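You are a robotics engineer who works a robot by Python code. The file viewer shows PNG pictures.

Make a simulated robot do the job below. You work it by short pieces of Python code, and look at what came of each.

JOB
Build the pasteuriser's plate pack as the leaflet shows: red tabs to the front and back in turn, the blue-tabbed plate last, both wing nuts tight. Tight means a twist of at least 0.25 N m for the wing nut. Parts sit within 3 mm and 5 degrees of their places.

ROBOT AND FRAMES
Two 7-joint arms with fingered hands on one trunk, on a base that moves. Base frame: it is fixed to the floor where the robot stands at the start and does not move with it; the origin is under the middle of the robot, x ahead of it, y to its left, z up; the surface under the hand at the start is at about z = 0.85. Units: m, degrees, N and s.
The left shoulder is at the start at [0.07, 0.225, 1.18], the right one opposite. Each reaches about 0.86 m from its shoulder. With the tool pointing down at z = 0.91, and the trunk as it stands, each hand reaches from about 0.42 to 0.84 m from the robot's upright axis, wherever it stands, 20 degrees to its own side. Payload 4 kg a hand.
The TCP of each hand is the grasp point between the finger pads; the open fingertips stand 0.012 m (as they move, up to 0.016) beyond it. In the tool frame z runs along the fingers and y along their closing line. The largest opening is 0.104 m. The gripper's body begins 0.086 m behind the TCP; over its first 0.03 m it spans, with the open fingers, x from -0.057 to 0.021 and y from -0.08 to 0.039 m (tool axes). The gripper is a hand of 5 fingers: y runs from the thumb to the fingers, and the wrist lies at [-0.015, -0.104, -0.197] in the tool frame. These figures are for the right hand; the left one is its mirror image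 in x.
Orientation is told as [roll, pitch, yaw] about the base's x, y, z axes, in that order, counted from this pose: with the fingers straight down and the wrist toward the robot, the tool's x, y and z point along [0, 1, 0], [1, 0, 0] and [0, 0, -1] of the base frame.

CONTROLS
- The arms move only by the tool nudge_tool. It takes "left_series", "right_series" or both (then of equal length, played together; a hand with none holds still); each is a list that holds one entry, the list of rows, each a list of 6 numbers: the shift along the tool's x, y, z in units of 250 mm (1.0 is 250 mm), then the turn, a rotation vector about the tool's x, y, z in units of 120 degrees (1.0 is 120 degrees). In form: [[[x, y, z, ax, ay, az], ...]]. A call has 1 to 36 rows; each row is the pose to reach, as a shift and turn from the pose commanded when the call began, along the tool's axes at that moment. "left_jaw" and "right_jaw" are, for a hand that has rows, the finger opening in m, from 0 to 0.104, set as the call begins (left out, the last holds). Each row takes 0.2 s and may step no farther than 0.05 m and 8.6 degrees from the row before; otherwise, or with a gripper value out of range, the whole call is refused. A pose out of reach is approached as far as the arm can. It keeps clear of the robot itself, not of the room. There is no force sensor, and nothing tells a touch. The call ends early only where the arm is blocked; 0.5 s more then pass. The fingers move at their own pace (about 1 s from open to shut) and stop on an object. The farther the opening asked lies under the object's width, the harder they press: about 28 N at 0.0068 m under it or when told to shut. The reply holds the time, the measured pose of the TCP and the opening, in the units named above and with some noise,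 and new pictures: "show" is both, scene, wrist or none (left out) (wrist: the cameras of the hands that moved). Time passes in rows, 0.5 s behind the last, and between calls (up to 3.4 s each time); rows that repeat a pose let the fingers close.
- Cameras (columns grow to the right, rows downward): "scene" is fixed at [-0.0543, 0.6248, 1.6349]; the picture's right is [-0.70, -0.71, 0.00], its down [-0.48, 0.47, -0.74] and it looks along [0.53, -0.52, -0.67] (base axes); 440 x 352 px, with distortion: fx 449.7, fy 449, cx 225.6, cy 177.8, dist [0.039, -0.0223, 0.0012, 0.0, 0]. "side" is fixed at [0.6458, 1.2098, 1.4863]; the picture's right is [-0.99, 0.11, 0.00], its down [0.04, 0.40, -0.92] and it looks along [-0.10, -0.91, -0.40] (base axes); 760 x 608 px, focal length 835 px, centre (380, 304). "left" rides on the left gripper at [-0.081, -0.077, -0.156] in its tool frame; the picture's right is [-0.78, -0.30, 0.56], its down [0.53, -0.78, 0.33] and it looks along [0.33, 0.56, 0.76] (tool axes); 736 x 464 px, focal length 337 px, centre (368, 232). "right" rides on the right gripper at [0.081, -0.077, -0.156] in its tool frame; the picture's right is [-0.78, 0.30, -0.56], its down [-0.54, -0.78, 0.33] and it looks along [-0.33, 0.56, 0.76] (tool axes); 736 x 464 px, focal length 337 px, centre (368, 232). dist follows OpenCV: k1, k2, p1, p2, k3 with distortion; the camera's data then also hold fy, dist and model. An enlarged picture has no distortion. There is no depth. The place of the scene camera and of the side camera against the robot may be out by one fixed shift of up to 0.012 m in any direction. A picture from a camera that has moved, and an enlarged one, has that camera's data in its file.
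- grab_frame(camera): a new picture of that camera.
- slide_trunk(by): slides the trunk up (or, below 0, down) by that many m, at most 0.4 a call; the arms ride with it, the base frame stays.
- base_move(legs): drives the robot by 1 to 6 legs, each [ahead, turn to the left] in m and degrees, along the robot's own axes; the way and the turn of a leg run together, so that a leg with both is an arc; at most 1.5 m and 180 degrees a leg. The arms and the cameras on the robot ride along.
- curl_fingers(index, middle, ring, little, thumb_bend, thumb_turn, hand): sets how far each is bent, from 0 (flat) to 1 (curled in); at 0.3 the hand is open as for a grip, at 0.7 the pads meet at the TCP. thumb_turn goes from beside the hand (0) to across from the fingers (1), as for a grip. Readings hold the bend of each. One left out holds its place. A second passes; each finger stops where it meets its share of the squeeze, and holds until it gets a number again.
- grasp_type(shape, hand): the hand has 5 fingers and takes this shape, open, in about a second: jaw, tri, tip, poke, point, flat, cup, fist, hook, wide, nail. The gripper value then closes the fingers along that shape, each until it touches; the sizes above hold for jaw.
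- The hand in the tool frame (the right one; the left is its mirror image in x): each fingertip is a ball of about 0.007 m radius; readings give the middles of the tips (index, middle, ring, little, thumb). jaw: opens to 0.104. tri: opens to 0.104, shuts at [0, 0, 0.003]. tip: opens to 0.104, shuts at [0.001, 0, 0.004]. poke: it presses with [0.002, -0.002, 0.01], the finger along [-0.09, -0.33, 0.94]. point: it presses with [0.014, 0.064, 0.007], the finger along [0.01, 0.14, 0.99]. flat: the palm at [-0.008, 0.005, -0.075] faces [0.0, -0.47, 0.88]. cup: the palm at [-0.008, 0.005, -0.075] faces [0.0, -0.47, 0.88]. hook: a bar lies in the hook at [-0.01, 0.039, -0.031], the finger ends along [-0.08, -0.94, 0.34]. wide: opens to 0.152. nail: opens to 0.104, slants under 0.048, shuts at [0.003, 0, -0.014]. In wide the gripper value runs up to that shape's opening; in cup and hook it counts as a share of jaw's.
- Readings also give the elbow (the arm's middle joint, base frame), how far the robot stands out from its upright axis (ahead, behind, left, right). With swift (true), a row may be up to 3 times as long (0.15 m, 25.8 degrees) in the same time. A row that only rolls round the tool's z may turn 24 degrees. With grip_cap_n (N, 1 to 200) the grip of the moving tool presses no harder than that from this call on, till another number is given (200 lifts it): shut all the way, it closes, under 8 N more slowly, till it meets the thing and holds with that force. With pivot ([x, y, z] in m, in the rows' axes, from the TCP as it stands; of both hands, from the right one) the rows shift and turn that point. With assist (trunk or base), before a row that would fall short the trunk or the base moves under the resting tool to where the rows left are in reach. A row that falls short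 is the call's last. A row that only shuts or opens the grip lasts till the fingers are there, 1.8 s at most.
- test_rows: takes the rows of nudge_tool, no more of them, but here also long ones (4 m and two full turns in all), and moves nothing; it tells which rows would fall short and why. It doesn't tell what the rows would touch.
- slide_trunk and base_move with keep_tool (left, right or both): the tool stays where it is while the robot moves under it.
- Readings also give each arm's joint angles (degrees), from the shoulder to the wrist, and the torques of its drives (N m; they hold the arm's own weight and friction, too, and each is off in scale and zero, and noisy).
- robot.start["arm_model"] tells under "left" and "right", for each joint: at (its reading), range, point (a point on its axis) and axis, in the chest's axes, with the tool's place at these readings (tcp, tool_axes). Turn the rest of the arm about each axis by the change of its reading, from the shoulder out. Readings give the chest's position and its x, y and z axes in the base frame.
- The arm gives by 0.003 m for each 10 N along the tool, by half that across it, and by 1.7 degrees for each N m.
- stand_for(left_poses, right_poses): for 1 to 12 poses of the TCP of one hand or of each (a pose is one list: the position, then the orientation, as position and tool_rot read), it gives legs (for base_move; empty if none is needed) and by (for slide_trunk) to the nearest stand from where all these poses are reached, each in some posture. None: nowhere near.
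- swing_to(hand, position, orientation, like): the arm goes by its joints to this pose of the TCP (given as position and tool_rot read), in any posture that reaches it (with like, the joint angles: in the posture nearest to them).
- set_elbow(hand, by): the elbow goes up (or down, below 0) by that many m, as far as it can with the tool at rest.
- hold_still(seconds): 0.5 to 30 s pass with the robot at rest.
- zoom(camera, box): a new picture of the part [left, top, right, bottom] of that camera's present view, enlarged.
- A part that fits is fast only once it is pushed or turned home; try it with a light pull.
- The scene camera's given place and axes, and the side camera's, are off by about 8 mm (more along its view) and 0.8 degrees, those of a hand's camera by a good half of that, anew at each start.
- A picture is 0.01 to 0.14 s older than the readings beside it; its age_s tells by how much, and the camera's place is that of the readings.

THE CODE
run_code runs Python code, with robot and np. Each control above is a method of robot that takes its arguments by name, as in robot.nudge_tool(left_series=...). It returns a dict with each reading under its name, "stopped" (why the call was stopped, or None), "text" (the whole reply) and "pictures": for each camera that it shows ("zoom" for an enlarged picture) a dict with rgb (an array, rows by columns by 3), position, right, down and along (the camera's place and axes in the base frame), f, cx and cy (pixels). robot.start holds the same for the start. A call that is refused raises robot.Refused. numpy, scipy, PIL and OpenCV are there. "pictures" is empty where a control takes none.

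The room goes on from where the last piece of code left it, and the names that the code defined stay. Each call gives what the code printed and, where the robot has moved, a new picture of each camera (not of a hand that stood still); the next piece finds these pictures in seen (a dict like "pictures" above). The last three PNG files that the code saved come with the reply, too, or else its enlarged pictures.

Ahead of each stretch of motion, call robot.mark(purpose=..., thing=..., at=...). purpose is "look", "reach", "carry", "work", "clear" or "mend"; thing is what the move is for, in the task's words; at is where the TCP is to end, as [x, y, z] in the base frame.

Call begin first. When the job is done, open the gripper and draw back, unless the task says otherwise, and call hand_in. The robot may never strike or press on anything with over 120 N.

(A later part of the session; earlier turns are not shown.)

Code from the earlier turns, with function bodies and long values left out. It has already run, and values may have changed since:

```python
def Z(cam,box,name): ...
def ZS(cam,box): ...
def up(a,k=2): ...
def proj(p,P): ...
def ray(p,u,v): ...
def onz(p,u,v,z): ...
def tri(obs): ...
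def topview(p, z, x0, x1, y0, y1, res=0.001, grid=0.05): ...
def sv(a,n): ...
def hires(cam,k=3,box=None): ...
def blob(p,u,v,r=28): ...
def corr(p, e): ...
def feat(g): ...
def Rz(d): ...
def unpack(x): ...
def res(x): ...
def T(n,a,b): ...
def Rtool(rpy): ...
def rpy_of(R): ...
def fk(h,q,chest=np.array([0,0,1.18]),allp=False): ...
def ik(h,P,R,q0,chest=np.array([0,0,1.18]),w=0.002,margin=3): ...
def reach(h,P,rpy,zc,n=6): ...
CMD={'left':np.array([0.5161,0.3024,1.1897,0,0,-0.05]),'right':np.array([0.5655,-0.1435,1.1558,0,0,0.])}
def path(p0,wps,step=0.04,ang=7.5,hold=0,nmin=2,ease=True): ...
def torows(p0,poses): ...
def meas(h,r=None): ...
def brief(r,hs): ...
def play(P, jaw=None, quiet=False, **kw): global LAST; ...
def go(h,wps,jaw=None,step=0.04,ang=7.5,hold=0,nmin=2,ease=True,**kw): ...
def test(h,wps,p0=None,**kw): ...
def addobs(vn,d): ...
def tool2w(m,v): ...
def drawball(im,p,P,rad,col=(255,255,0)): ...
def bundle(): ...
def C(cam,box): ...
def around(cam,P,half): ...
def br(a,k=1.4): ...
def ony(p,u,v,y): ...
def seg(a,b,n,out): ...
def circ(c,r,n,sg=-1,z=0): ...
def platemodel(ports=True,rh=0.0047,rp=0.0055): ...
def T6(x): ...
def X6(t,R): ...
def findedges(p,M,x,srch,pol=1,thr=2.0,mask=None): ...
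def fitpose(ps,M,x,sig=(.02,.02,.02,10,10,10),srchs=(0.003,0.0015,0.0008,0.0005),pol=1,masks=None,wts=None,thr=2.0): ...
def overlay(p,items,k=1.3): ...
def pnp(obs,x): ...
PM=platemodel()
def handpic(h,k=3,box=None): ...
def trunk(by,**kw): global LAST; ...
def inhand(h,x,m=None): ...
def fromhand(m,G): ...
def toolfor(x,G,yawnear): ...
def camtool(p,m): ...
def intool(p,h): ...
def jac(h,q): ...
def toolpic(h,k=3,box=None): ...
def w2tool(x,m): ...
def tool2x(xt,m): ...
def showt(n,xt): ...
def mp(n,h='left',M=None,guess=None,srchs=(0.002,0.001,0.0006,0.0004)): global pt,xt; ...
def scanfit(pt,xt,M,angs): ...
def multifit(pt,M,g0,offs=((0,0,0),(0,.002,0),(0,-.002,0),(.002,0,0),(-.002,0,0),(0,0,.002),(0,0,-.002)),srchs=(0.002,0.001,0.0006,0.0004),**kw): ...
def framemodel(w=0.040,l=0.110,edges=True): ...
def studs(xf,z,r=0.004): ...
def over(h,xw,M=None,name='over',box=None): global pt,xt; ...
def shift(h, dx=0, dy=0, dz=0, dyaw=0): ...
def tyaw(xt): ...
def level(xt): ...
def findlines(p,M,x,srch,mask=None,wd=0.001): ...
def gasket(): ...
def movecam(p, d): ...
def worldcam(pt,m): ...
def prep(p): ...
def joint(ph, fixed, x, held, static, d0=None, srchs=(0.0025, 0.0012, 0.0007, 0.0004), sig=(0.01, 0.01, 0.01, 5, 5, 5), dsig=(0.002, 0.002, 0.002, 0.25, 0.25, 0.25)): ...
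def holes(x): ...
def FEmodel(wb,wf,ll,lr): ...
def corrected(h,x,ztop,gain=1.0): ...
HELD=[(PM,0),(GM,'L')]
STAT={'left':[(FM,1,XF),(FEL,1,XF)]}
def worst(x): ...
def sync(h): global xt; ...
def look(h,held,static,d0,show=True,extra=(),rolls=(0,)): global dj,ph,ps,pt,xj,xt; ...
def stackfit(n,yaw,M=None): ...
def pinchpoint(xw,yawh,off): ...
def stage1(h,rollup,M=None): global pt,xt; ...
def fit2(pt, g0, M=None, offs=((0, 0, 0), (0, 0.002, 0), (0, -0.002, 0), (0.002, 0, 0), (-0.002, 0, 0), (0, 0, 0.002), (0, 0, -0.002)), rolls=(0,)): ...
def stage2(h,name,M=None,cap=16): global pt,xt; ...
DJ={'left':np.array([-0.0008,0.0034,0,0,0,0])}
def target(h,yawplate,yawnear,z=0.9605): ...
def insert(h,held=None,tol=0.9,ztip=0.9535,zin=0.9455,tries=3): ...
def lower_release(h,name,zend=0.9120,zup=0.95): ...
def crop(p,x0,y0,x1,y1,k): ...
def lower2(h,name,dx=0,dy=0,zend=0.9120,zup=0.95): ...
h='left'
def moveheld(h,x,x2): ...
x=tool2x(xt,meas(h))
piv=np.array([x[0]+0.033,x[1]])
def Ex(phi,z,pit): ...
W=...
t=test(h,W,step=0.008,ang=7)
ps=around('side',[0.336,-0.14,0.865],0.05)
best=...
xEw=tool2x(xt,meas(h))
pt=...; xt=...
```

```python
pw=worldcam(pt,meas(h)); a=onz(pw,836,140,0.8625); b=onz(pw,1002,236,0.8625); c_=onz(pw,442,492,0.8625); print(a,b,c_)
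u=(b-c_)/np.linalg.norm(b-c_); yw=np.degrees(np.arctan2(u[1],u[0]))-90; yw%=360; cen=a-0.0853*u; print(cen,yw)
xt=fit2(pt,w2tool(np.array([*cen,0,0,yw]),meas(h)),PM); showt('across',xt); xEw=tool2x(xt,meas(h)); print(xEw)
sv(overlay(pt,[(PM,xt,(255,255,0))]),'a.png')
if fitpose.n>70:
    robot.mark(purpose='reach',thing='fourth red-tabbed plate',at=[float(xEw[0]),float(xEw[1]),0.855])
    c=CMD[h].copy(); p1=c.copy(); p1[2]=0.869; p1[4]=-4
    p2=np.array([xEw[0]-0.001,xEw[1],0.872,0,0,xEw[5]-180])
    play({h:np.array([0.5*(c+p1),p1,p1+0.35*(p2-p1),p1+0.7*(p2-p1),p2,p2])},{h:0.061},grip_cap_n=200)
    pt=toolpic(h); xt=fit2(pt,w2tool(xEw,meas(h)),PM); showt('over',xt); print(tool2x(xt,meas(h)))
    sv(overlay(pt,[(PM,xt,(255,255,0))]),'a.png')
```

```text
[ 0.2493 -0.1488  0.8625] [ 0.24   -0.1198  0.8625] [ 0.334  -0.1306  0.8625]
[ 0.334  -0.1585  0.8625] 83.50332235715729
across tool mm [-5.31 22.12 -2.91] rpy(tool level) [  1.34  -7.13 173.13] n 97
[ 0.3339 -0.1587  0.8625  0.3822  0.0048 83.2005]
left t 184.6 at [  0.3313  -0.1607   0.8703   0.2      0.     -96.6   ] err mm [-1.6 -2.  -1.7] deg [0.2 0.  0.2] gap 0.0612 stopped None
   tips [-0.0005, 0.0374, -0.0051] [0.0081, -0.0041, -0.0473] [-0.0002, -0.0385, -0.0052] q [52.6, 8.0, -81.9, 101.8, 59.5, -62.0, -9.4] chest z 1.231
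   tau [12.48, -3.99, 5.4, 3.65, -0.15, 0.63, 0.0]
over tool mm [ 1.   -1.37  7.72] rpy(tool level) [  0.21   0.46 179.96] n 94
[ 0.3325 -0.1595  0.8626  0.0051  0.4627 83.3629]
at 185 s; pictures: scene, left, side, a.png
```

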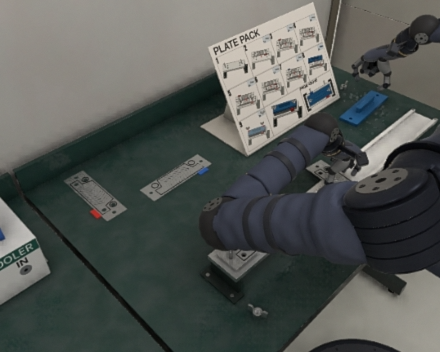

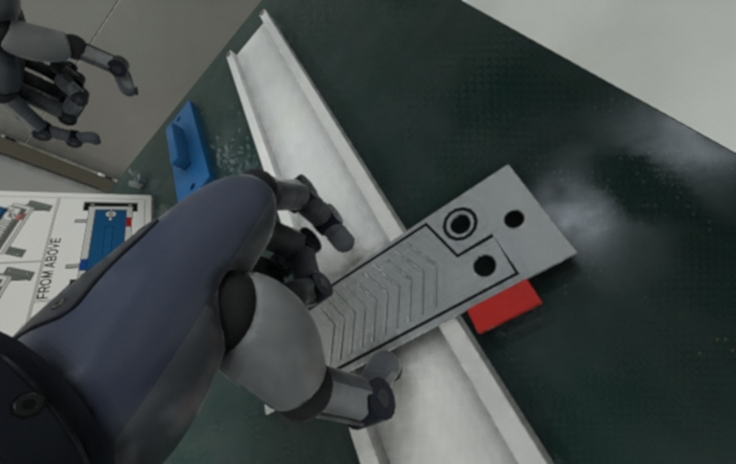

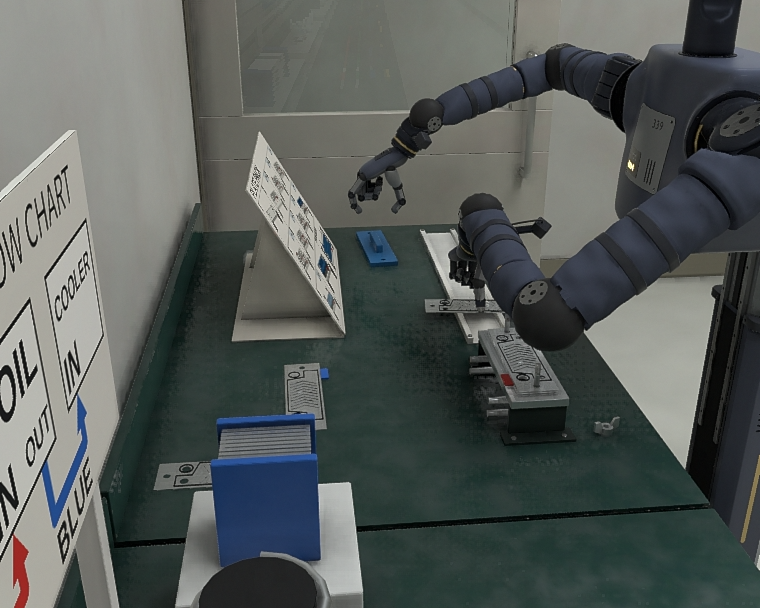

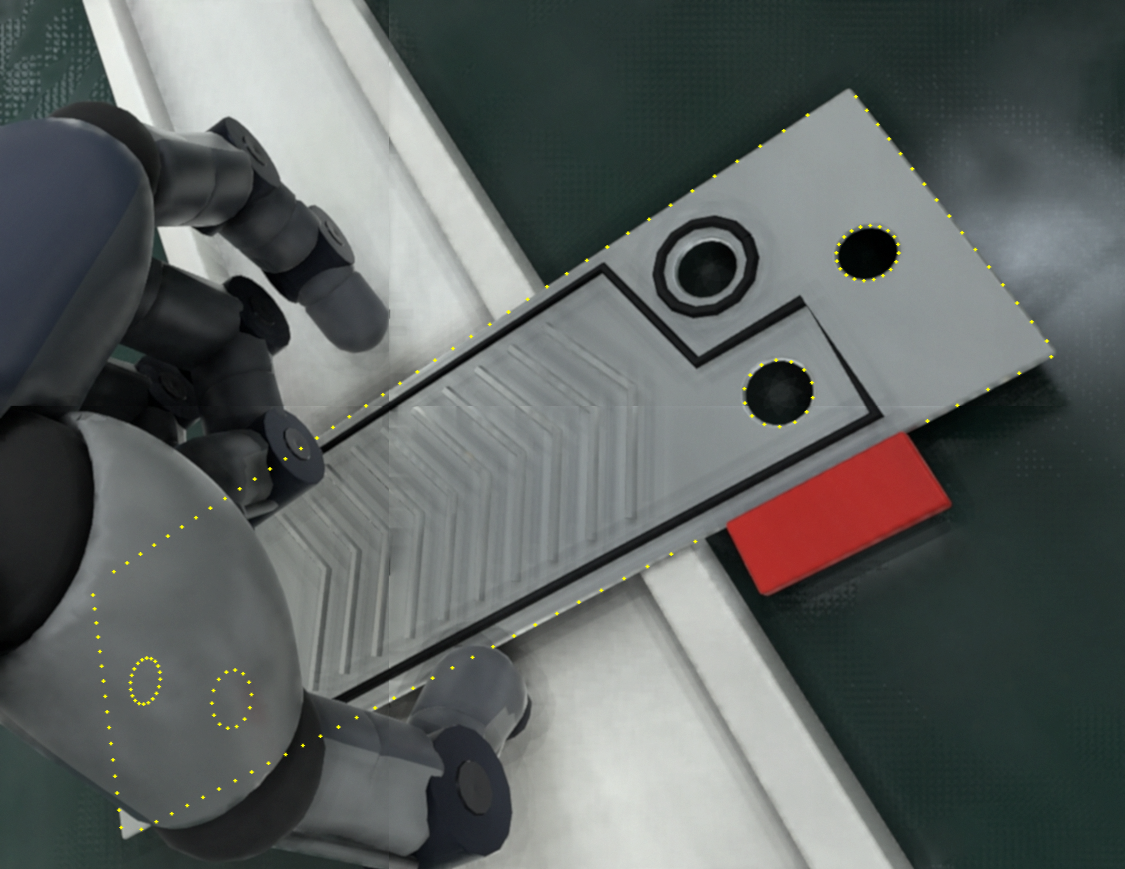

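```python
p=shift(h,xt[0]-0.0003,xt[1]+0.0002,xt[2]+0.0043,tyaw(xt))
go(h,[p],step=0.007)
g0=xt.copy(); g0[:3]=[0,0,-0.0045]; pt=toolpic(h); xt=fit2(pt,g0,PM); showt('on rail',xt)
if fitpose.n>60 and abs(xt[0])<0.004 and abs(xt[1])<0.002:
    p=shift(h,xt[0]*0.6,xt[1]*0.5,xt[2]+0.0082)
    go(h,[p],jaw=0.0,grip_cap_n=16,nmin=1,hold=2)
    g0=xt.copy(); g0[0]=0; g0[2]-=0.004; pt=toolpic(h); xt=fit2(pt,g0,PM); showt('gripped',xt); t,R=T6(xt); print(t+0.0278*R[:,0],t-0.0278*R[:,0])
sv(overlay(pt,[(PM,xt,(255,255,0))]),'a.png')
```

```text
left t 185.5 at [  0.3331  -0.1566   0.8593   0.1     -0.1    -96.5   ] err mm [-0.6  1.  -0.7] deg [ 0.1 -0.1  0.3] gap 0.0612 stopped None
   tips [-0.0005, 0.0374, -0.0051] [0.0081, -0.0041, -0.0473] [-0.0002, -0.0385, -0.0052] q [51.6, 8.4, -82.4, 100.8, 59.0, -60.7, -10.5] chest z 1.231
   tau [11.89, -4.5, 5.35, 4.16, -0.2, 0.8, -0.03]
on rail tool mm [ 0.06  0.66 -4.24] rpy(tool level) [  0.26   0.15 179.82] n 99
left t 186.5 at [  0.3342  -0.1576   0.8545   0.1     -0.1    -96.5   ] err mm [ 0.5  0.3 -1.5] deg [ 0.1 -0.1  0.3] gap 0.0542 stopped None
   tips [0.0003, 0.0323, -0.0102] [0.0084, -0.004, -0.0512] [-0.0001, -0.0336, -0.0084] q [51.3, 8.3, -82.6, 100.3, 58.8, -60.3, -10.8] chest z 1.231
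   tau [12.43, -4.84, 4.99, 3.71, -0.1, 0.53, 0.03]
gripped tool mm [ 0.02 -1.07 -8.45] rpy(tool level) [   0.31    0.32 -179.98] n 94
[ 0.     -0.0289 -0.0083] [ 0.      0.0267 -0.0086]
at 186 s; pictures: scene, left, side, a.png
```

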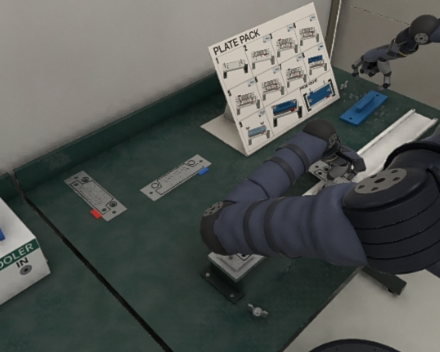

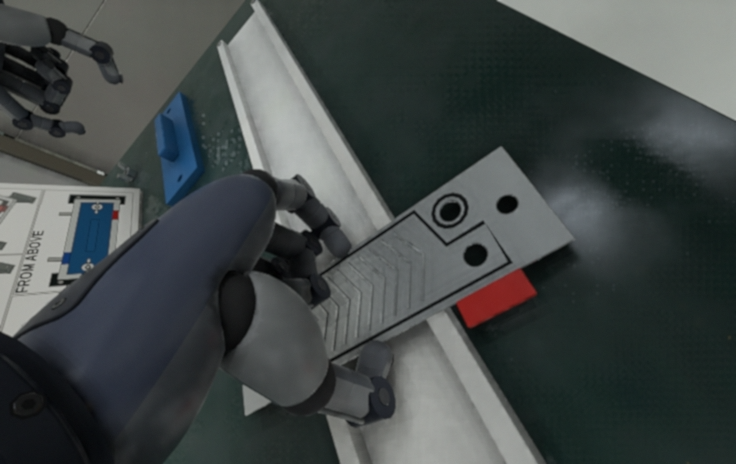

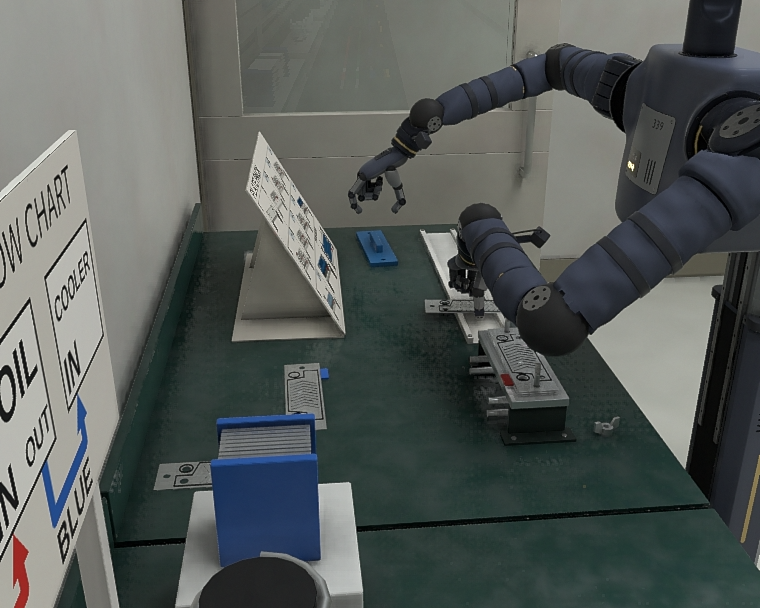

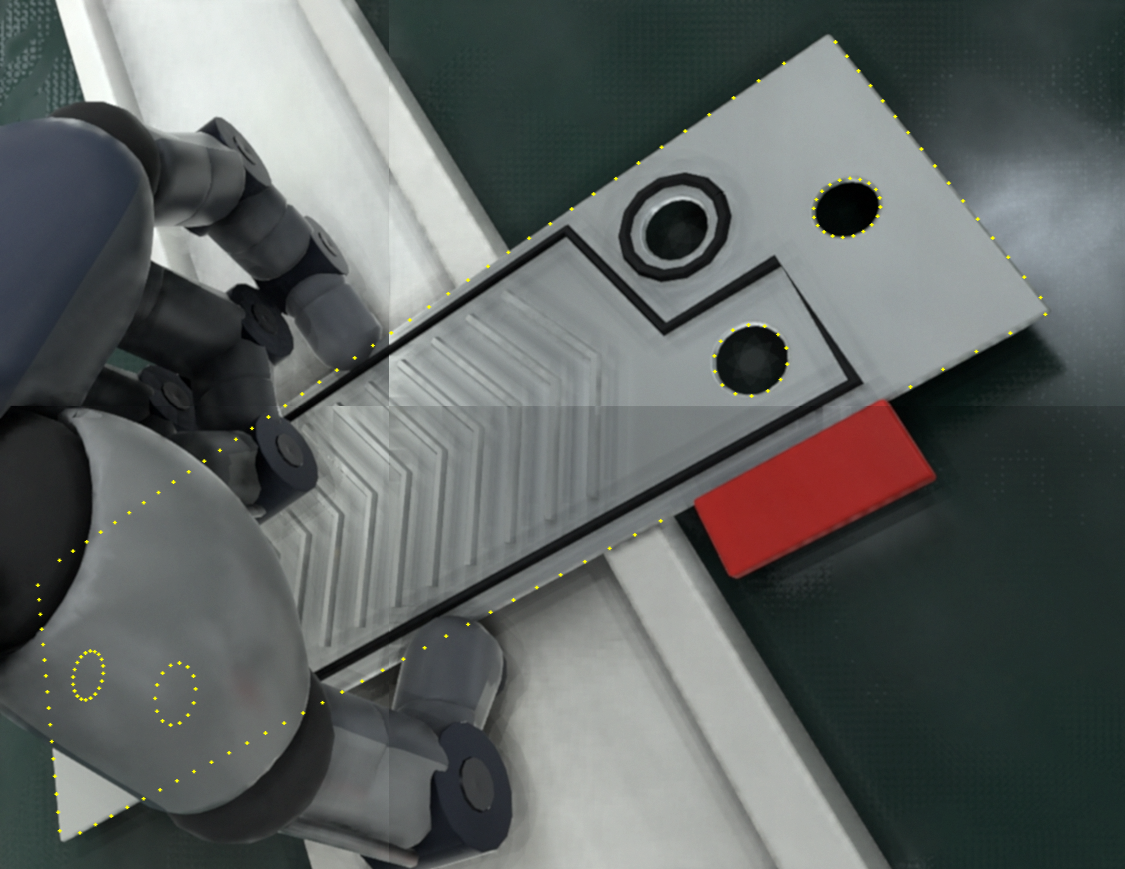

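```python
robot.mark(purpose='carry',thing='fourth red-tabbed plate',at=[0.336,0.145,0.915])
tg=target('left',0,-180); c=CMD['left'].copy()
WP=[[c[0],c[1],0.878,0,0,-97],[0.342,-0.135,0.925,0,0,-105],[0.35,-0.05,0.967,0,0,-130],[0.342,0.085,0.968,tg[3],tg[4],-168],tg]
t=test('left',WP,step=0.028,ang=6.5)
if 'short' not in t['text']:
    go('left',WP,step=0.028,ang=6.5)
    look('left',HELD,STAT['left'],DJ['left'],rolls=(0,-2,2))
```

```text
target [   0.3366    0.1439    0.952     0.3059    0.3195 -180.1151]
17 every row is in reach
left fingertips at the last pose, as now bent (base frame): [[0.304, 0.144, 0.961], [0.34, 0.135, 1.002], [0.343, 0.119, 1.01], [0.344, 0.108, 1.016], [0.37, 0.144, 0.96]]
left t 190.3 at [  0.338    0.1435   0.9501   0.5      0.2    179.9   ] err mm [ 1.4 -0.4 -1.9] deg [ 0.2 -0.1  0. ] gap 0.054 stopped None
   tips [0.0003, 0.0323, -0.0102] [0.009, -0.004, -0.0581] [0.0, -0.0322, -0.0093] q [69.1, 39.1, -79.9, 111.9, 109.5, -103.3, -104.2] chest z 1.231
   tau [13.08, -0.67, 5.31, 0.94, 0.51, -0.34, 0.08]
pose [ 0.3372  0.1482  0.9576 -2.9335  0.5894 -0.3329] cam [-0.0015  0.0048 -0.0005  0.0195 -0.2949 -0.2295] [53, 31, 52, 61, 36] 
 holes [array([1.35, 0.48, 2.3 ]), array([ 0.73,  0.7 , 11.04])]
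 in hand tool mm [ 0.12 -0.77 -7.84] rpy(tool level) [  -2.45    1.08 -179.99] n 233
at 190 s; pictures: scene, left, side, a.png, b.png
```

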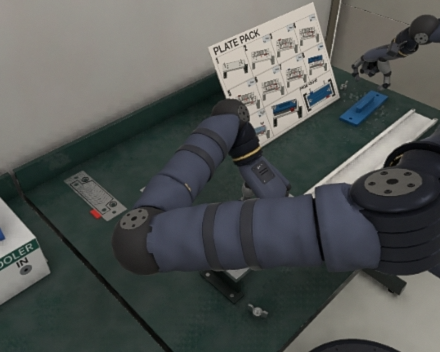

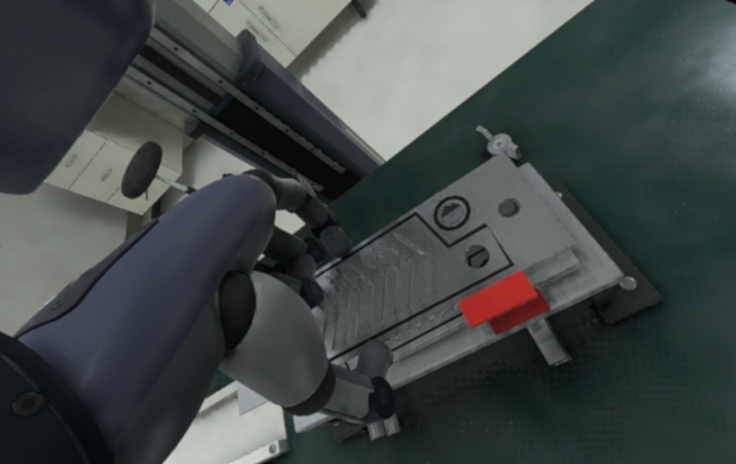

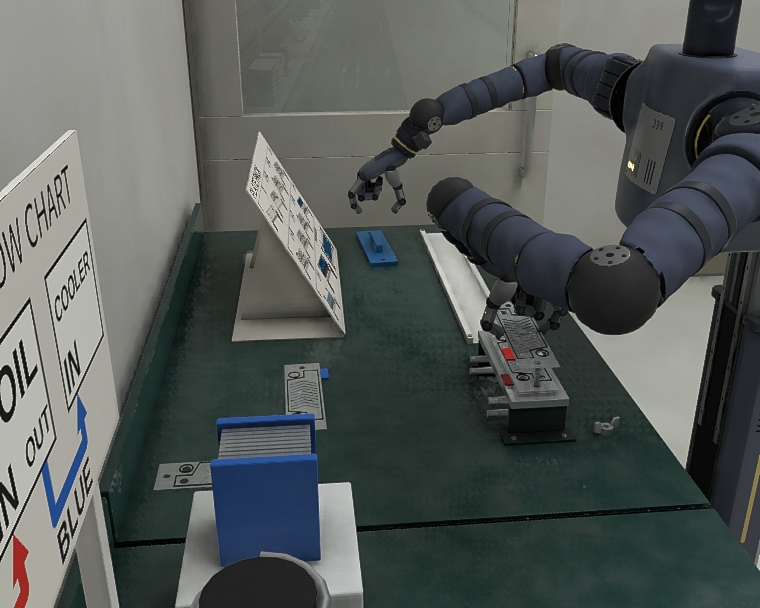

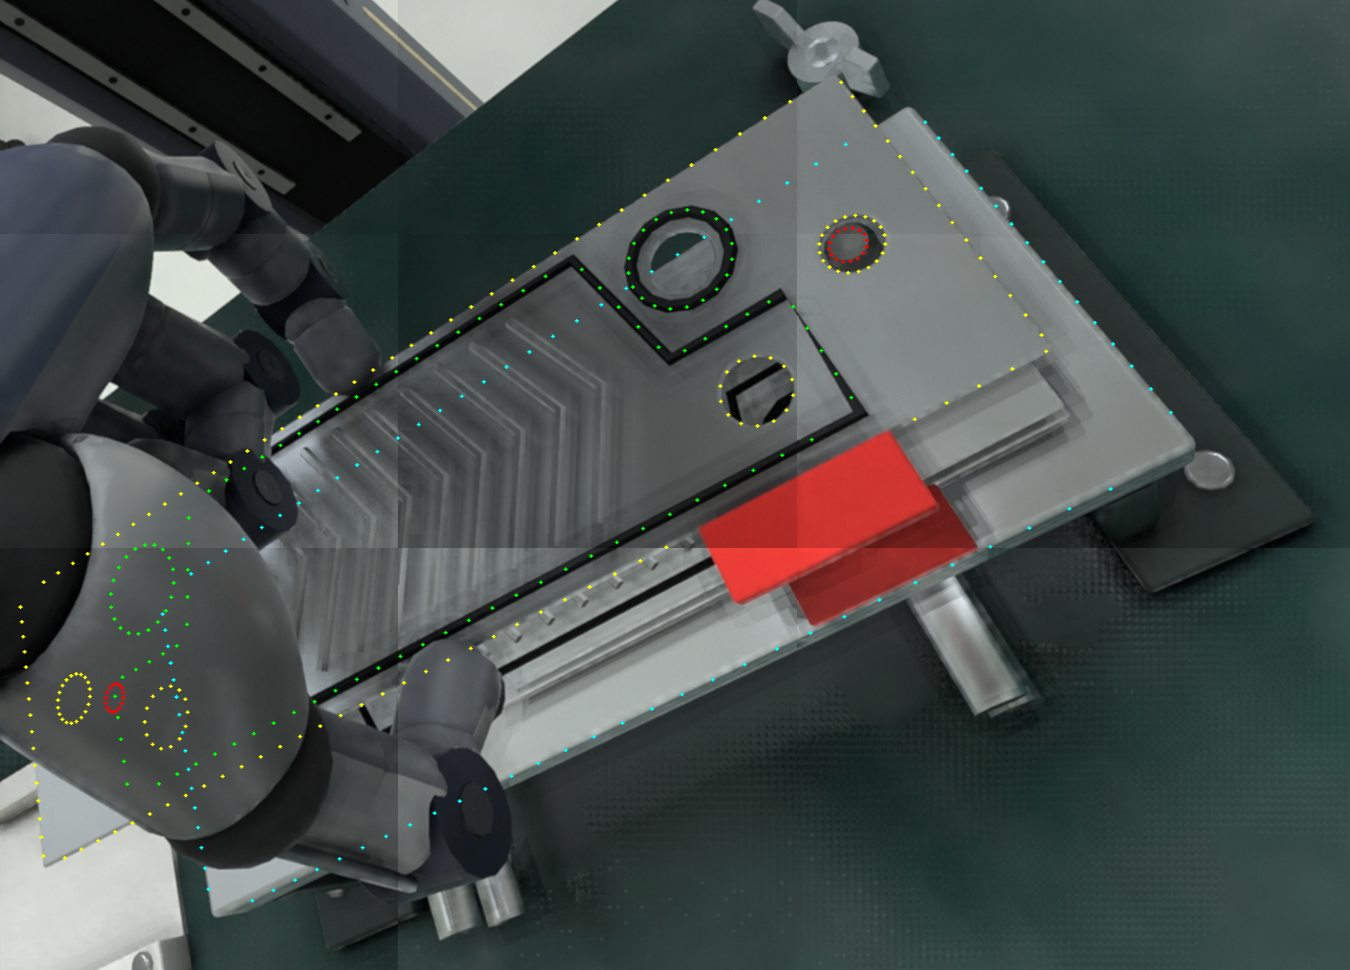

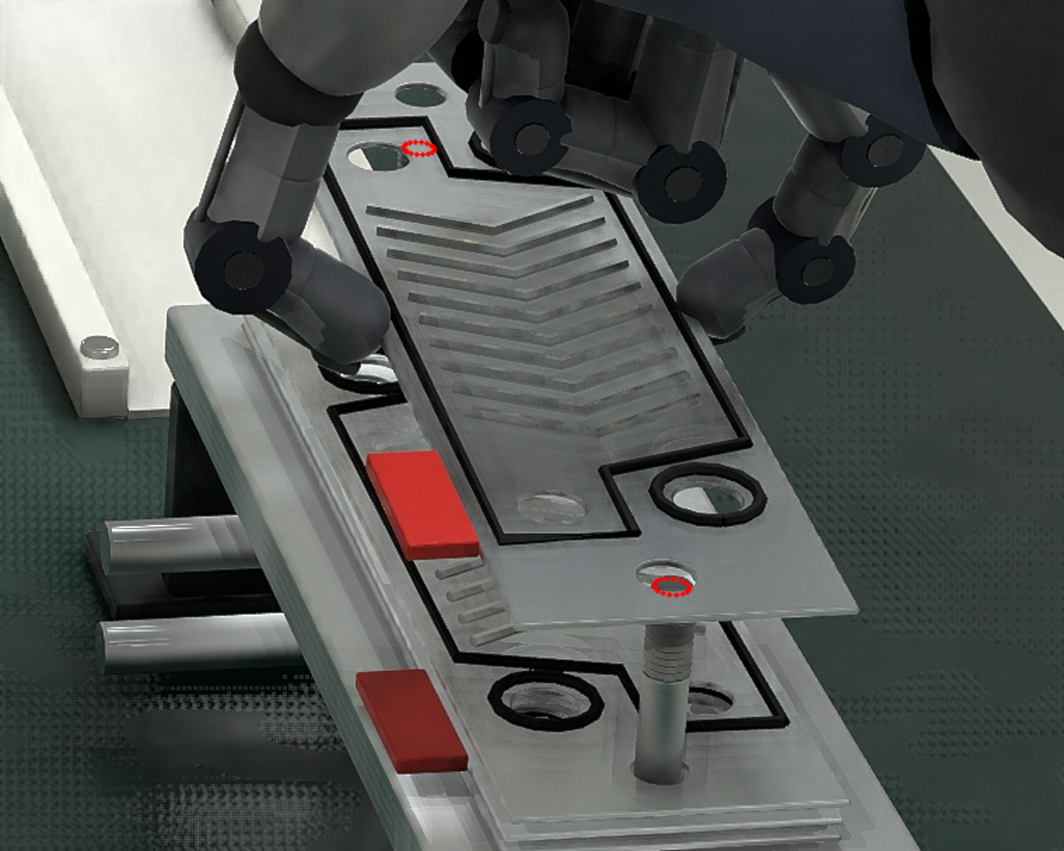

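```python
print(insert('left'))
```

```text
left t 191.2 at [   0.3355    0.1441    0.9472   -2.5       1.2    -179.7   ] err mm [-0.1  0.4 -0.5] deg [0.1 0.3 0.2] gap 0.054 stopped None
   tips [0.0003, 0.0323, -0.0102] [0.009, -0.004, -0.0581] [0.0, -0.0322, -0.0093] q [70.8, 38.1, -82.7, 112.3, 108.7, -102.8, -101.4] chest z 1.2293
   tau [12.92, -0.6, 5.65, 0.83, 0.45, -0.19, -0.03]
pose [ 0.3355  0.1482  0.9545 -0.1623 -0.4699  0.145 ] cam [-0.0006  0.0046 -0.0008  0.0408 -0.3585 -0.1947] [59, 30, 59, 64, 38] 
 holes [array([-0.99,  0.58,  3.3 ]), array([-0.28,  0.58,  3.79])]
 in hand tool mm [ 0.08 -0.81 -7.94] rpy(tool level) [ -2.7    1.09 179.99] n 250
left t 192.1 at [  0.3366   0.1429   0.9458  -2.5      0.4    179.7   ] err mm [ 0.4 -0.2 -0.9] deg [ 0.3 -0.  -0.1] gap 0.054 stopped None
   tips [0.0003, 0.0323, -0.0102] [0.009, -0.004, -0.0581] [0.0, -0.0322, -0.0093] q [71.8, 37.6, -83.8, 111.5, 109.8, -102.5, -102.2] chest z 1.2282
   tau [13.74, -0.96, 5.75, 0.89, 0.54, -0.35, -0.04]
pose [ 0.3359  0.1466  0.9529 -0.1558  0.4126 -0.2737] cam [-0.0014  0.0042 -0.0007  0.1312 -0.3043 -0.0807] [72, 29, 64, 60, 39] 
 holes [array([ 0.01, -1.02,  1.75]), array([-0.52, -1.02,  2.23])]
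 in hand tool mm [ 0.17 -0.73 -7.74] rpy(tool level) [  -2.79    1.12 -179.94] n 264
left t 192.7 at [  0.3366   0.145    0.9453  -2.9      0.8    179.8   ] err mm [ 0.1  0.8 -2. ] deg [ 0.  -0.1 -0.2] gap 0.054 stopped None
   tips [0.0003, 0.0323, -0.0102] [0.009, -0.004, -0.0581] [0.0, -0.0322, -0.0093] q [72.0, 37.6, -83.9, 111.7, 109.5, -102.7, -101.8] chest z 1.2282
   tau [13.8, 0.07, 5.66, 1.3, 0.48, -0.31, 0.05]
pose [ 0.3365  0.1476  0.9539  0.1409  0.0108 -0.2944] cam [-0.0008  0.0031  0.0006  0.0351 -0.2961 -0.168 ] [61, 30, 50, 59, 40] 
 holes [array([ 0.6 , -0.04,  3.16]), array([ 0.01, -0.03,  2.75])]
 in hand tool mm [ 0.1  -0.79 -7.85] rpy(tool level) [  -2.79    1.11 -179.98] n 240
left t 193.9 at [   0.3363    0.1447    0.9367   -2.9       0.8    -179.7   ] err mm [ 0.1  0.5 -2.2] deg [-0.1 -0.1  0.1] gap 0.054 stopped None
   tips [0.0003, 0.0323, -0.0102] [0.009, -0.004, -0.0581] [0.0, -0.0322, -0.0093] q [71.1, 37.9, -84.3, 111.6, 108.5, -101.9, -102.1] chest z 1.2282
   tau [13.09, -0.14, 5.55, 1.65, 0.42, -0.23, 0.01]
pose [0.3356 0.1484 0.9453 0.3266 0.0748 0.1525] cam [-0.0013  0.0043  0.0008  0.1473 -0.4037 -0.164 ] [57, 34, 57, 62, 42] 
 holes [array([-0.97,  0.82, -5.18]), array([-0.23,  0.82, -6.15])]
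 in hand tool mm [ 0.17 -0.68 -7.63] rpy(tool level) [ -2.72   1.28 179.95] n 252
True
at 194 s; pictures: scene, left, side, a.png, b.png
```

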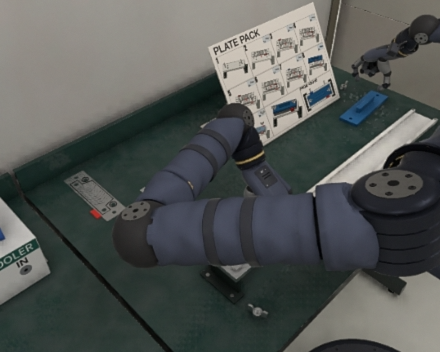

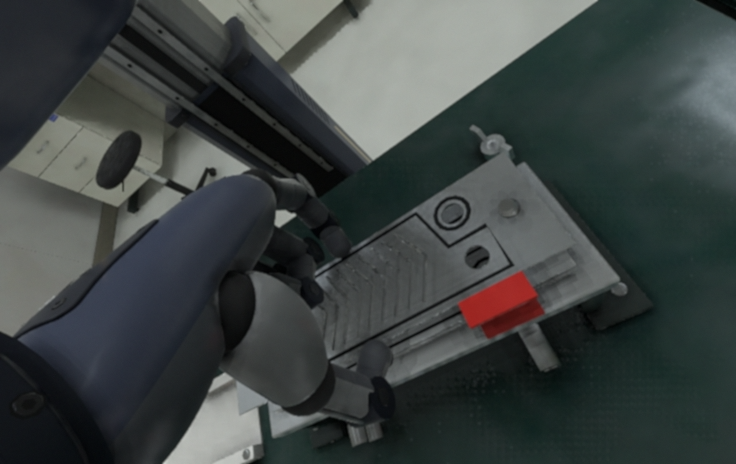

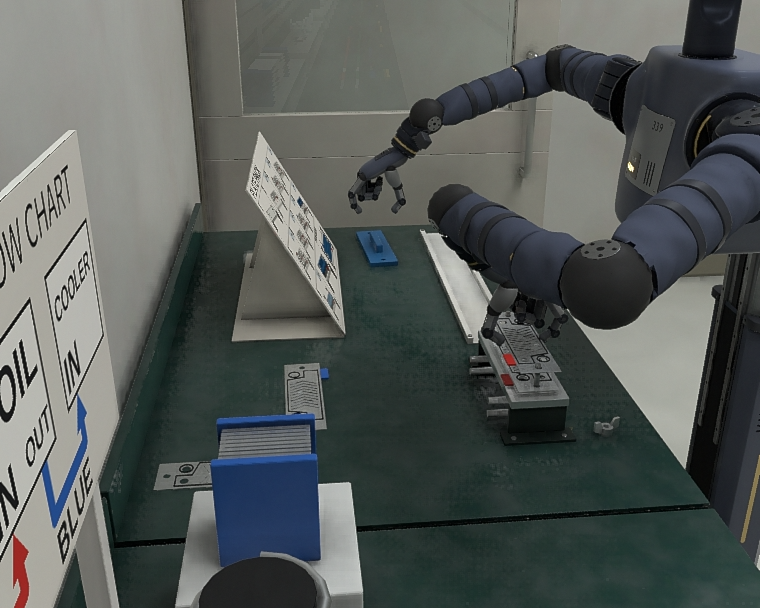

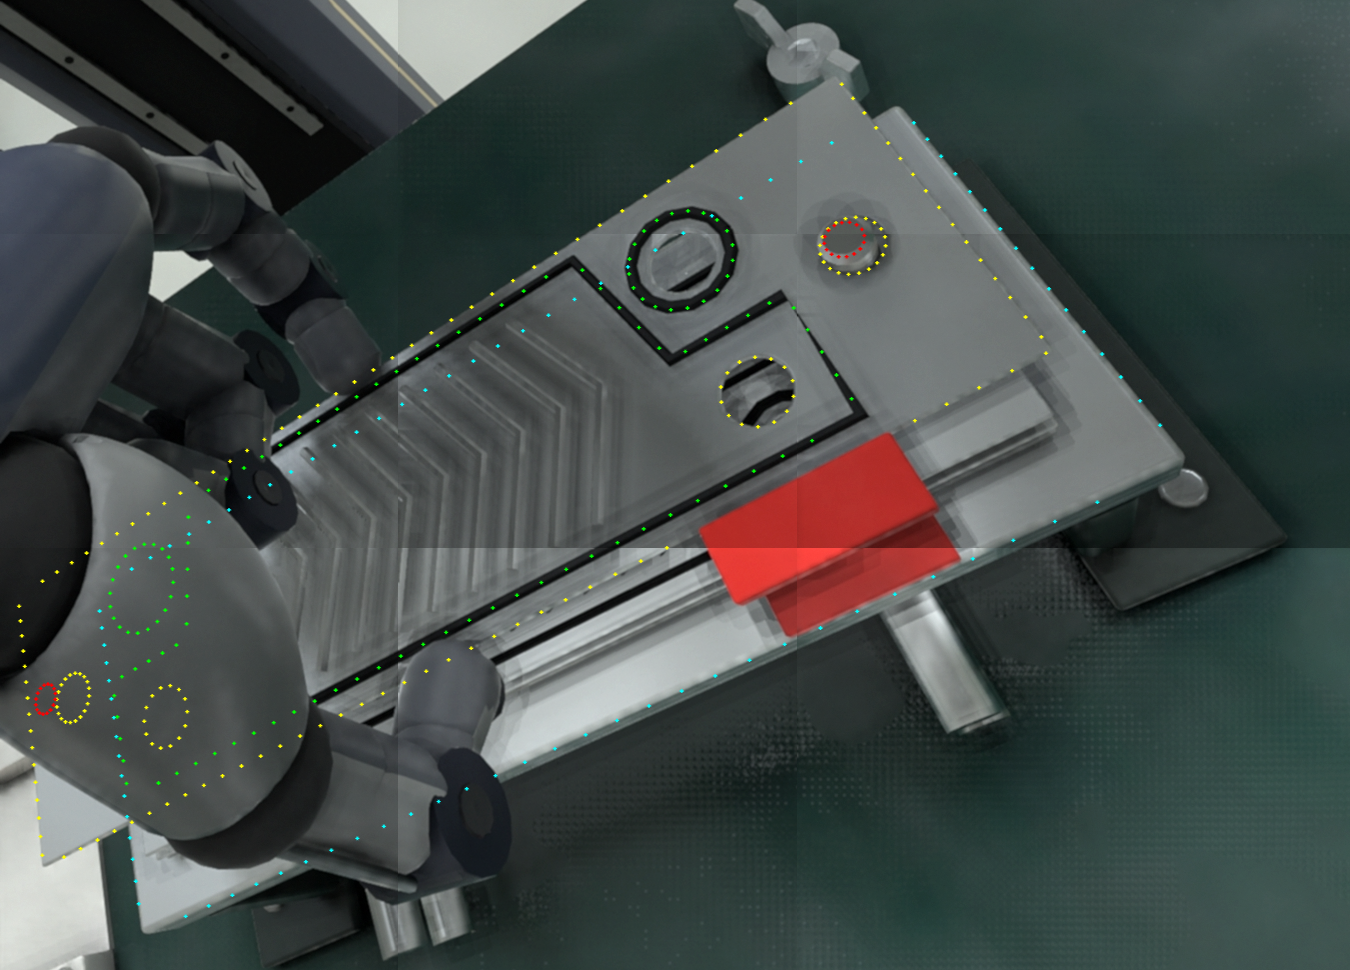

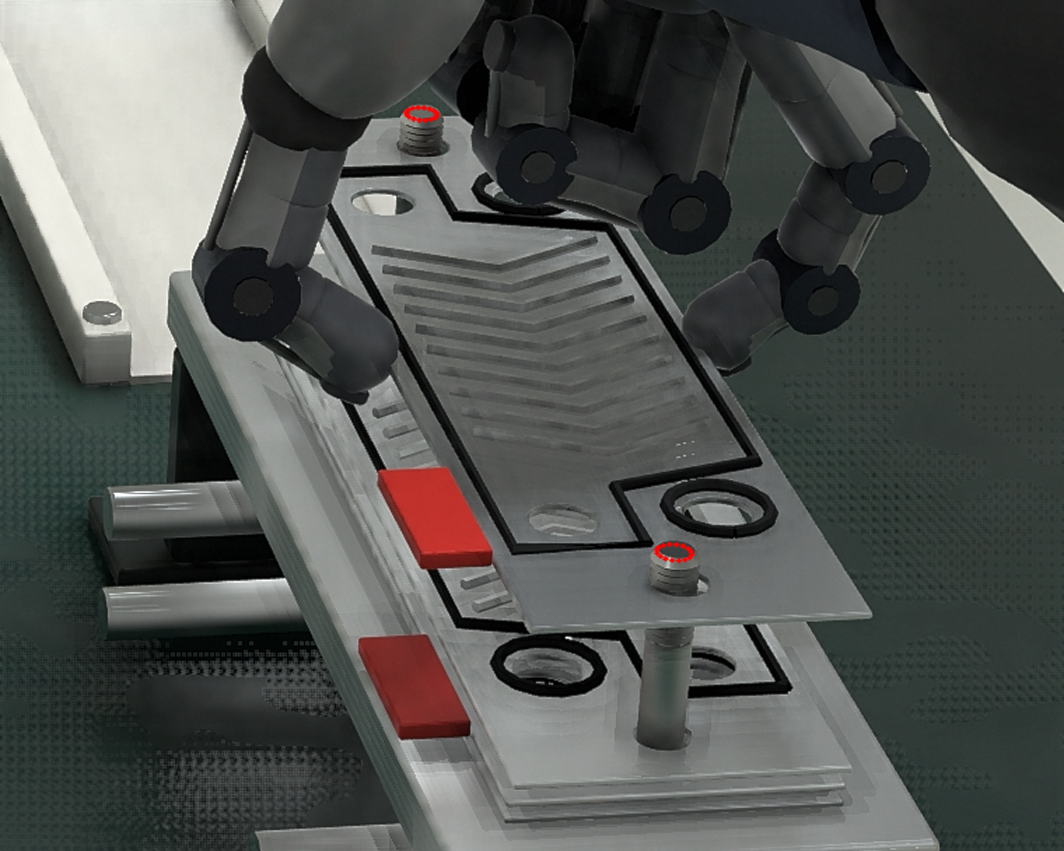

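```python
lower2('left','fourth red-tabbed plate',dx=0.0004,dy=-0.0005,zend=0.9160)
ps=stackfit(3,0)
```

```text
left t 195.4 at [   0.3365    0.1441    0.9141   -2.8       0.7    -179.6   ] err mm [-0.1  0.4 -1.9] deg [ 0.  -0.2  0.2] gap 0.0537 stopped None
   tips [0.0008, 0.0316, -0.0098] [0.009, -0.004, -0.0581] [-0.0002, -0.0344, -0.0094] q [68.8, 37.2, -85.6, 109.9, 105.5, -100.6, -103.8] chest z 1.2282
   tau [13.0, -0.55, 5.44, 1.73, 0.38, -0.1, 0.0]
left t 197.2 at [   0.3359    0.1437    0.9491   -2.9       0.9    -179.8   ] err mm [-0.7  0.  -0.9] deg [-0.1  0.  -0. ] gap 0.0639 stopped None
   tips [0.0002, 0.0393, -0.0017] [0.0093, -0.0039, -0.0467] [0.0001, -0.0393, -0.0023] q [71.6, 37.7, -82.9, 112.0, 109.7, -103.1, -101.0] chest z 1.2282
   tau [13.49, -0.97, 5.19, 0.95, 0.41, -0.26, 0.03]
at 197 s; pictures: scene, left, side, b.png
```

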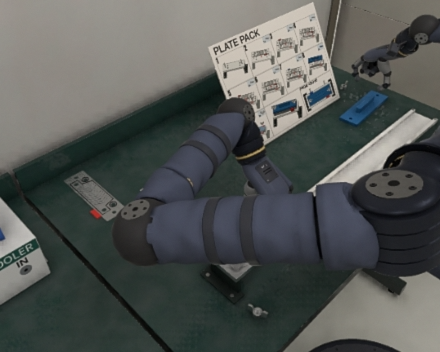

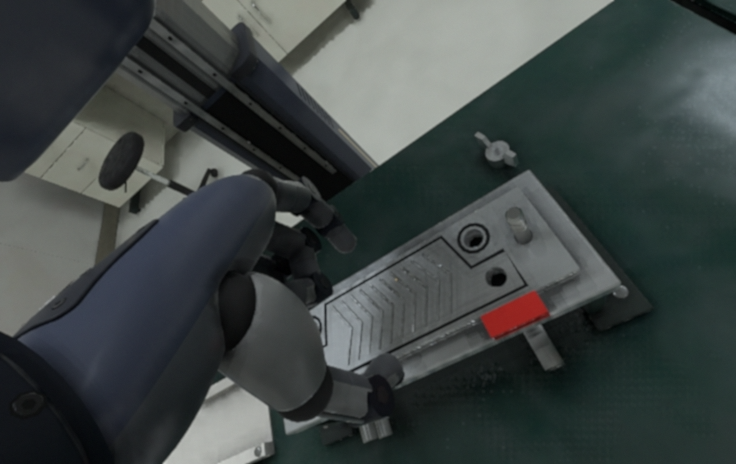

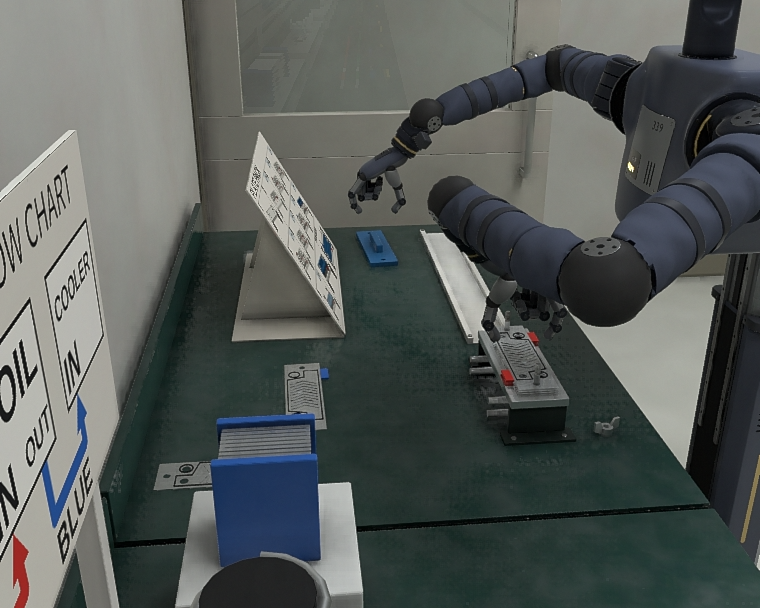

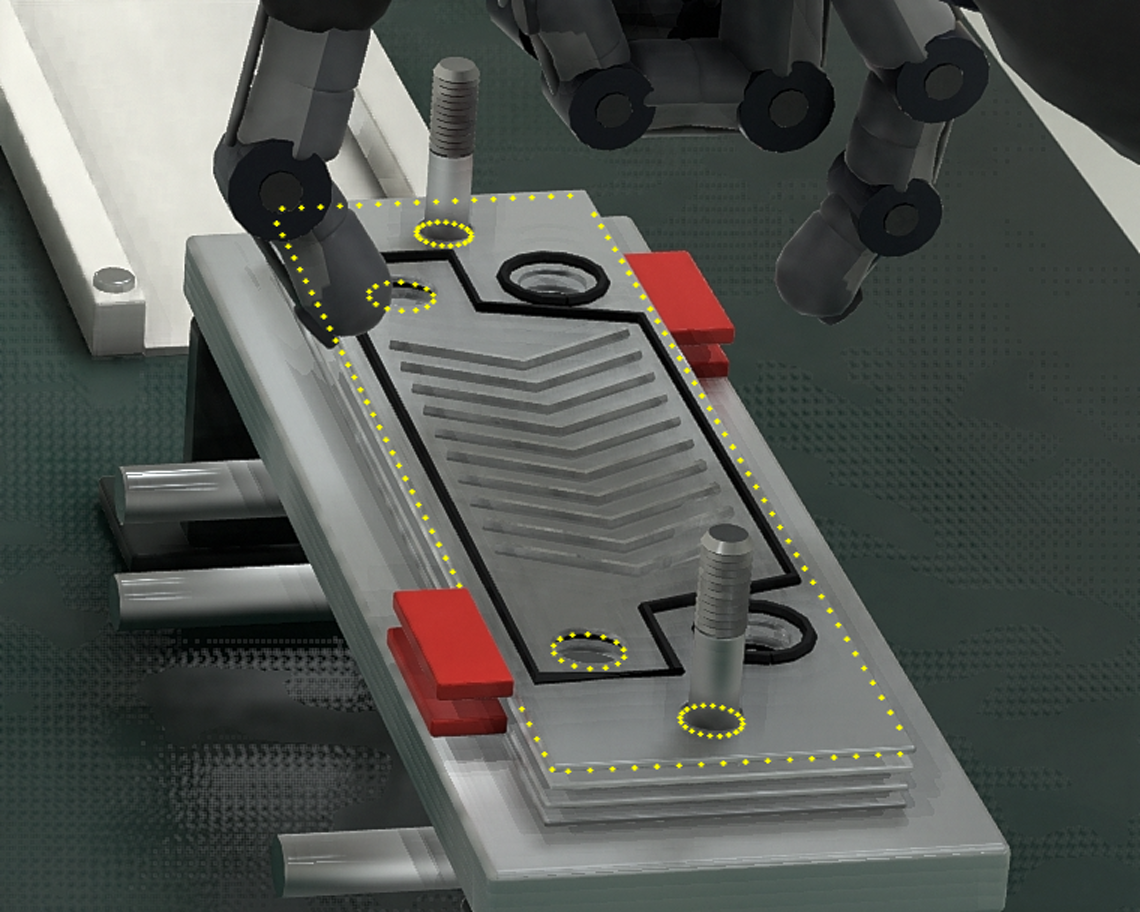

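```python
def tshort(h,W,**kw):
    v=path(CMD[h],W,**kw)
    if len(v)>36: v=v[np.round(np.linspace(0,len(v)-1,36)).astype(int)]
    t=robot.test_rows(**{h+'_series':[torows(CMD[h],v)]})['text']; return t.split('\n')[0]
pre=[[0.365,0.144,0.985,0,0,-165],[0.47,0.19,0.99,0,0,-80],[0.58,0.25,0.96,-2,0,10]]
for x,roll in [(0.758,-4),(0.758,-12),(0.758,-18),(0.758,-24),(0.716,-4),(0.716,-8),(0.66,-4)]:
    print(x,roll,tshort('left',pre+[[x-0.03,0.297,0.89,roll,0,80],[x,0.297,0.845,roll,0,90]],step=0.045,ang=8.4))
```

```text
0.758 -4 left hand would fall short: row 34, 35 (row 34: the arm is stretched; short by 0.03 m and 5.0 degrees; no clear posture reaches the last pose from here; it does with the base 0.1 m ahead and 0.0 to the left; with assist the robot looks for a place from which the rows are in reach)
0.758 -12 left hand would fall short: row 34, 35 (row 34: the arm is stretched; short by 0.007 m and 1.0 degrees; the last pose is in reach with the trunk moved by -0.1 m; with assist the robot looks for a place from which the rows are in reach)
0.758 -18 left hand would fall short: row 35 (row 35: the arm is stretched; short by 0.004 m and 1.0 degrees; the last pose is in reach with the trunk moved by -0.05 m; with assist the robot looks for a place from which the rows are in reach)
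0.758 -24 every row is in reach
0.716 -4 left hand would fall short: row 35 (row 35: the arm is stretched; short by 0.004 m and 1.0 degrees; the last pose is in reach with the trunk moved by -0.05 m; with assist the robot looks for a place from which the rows are in reach)
0.716 -8 every row is in reach
0.66 -4 every row is in reach
at 197 s; pictures: scene, side
```

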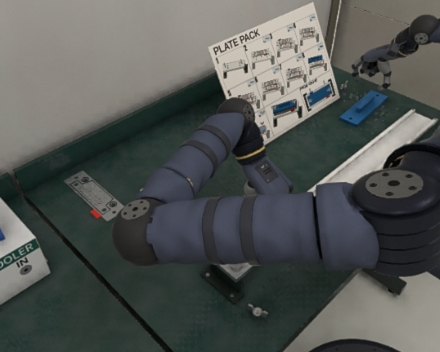

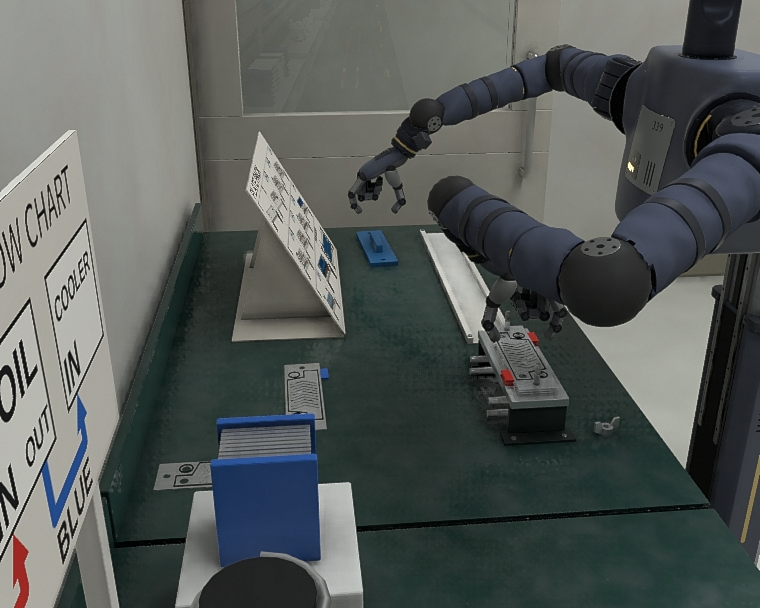

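```python
h='left'
xC=np.array([0.7459,0.2972,0.8503,0,0,89.92])
W=[[0.365,0.144,0.985,0,0,-165],[0.47,0.19,0.99,0,0,-80],[0.60,0.26,0.95,-4,0,20],[0.695,0.295,0.885,-7,0,82],[0.714,0.2972,0.865,-8,0,90]]
print(tshort(h,W+[[0.714,0.2972,0.844,-8,0,90]],step=0.045,ang=8.4))
robot.mark(purpose='reach',thing='fifth red-tabbed plate',at=[0.714,0.297,0.846])
go(h,W,jaw=0.053,step=0.04,ang=8.4,grip_cap_n=200)
def bestfit(pt,xw,m,M=None,ds=(-0.003,0,0.003)):
    best=None
    for dx in ds:
      for dy in ds:
        y=fit2(pt,w2tool(np.array(xw)+[dx,dy,0,0,0,0],m),M or PM,offs=((0,0,0),(0,0,.002),(0,0,-.002)))
        if best is None or fitpose.n>best[0]: best=(fitpose.n,y)
    fitpose.n=best[0]; return best[1]
pt=toolpic(h); xt=bestfit(pt,xC,meas(h)); showt('over',xt); print(tool2x(xt,meas(h)))
sv(overlay(pt,[(PM,xt,(255,255,0))]),'a.png')
```

```text
every row is in reach
left t 204.8 at [ 0.7135  0.2997  0.8631 -7.9     0.1    90.    ] err mm [-0.5  2.5 -1.9] deg [0.1 0.1 0. ] gap 0.0526 stopped None
   tips [-0.0002, 0.0342, -0.0101] [0.0093, -0.0039, -0.0467] [-0.0002, -0.0337, -0.0108] q [69.6, 12.1, -73.1, 32.1, 31.8, -86.8, 116.1] chest z 1.2286
   tau [19.82, -0.31, 1.9, 1.69, -1.04, -0.26, 0.07]
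over tool mm [-27.74  -3.    17.28] rpy(tool level) [ 7.68 -0.87 -0.19] n 146
[ 0.7433  0.2967  0.8498 -0.2198 -0.7916 89.9331]
at 205 s; pictures: scene, left, side, a.png
```

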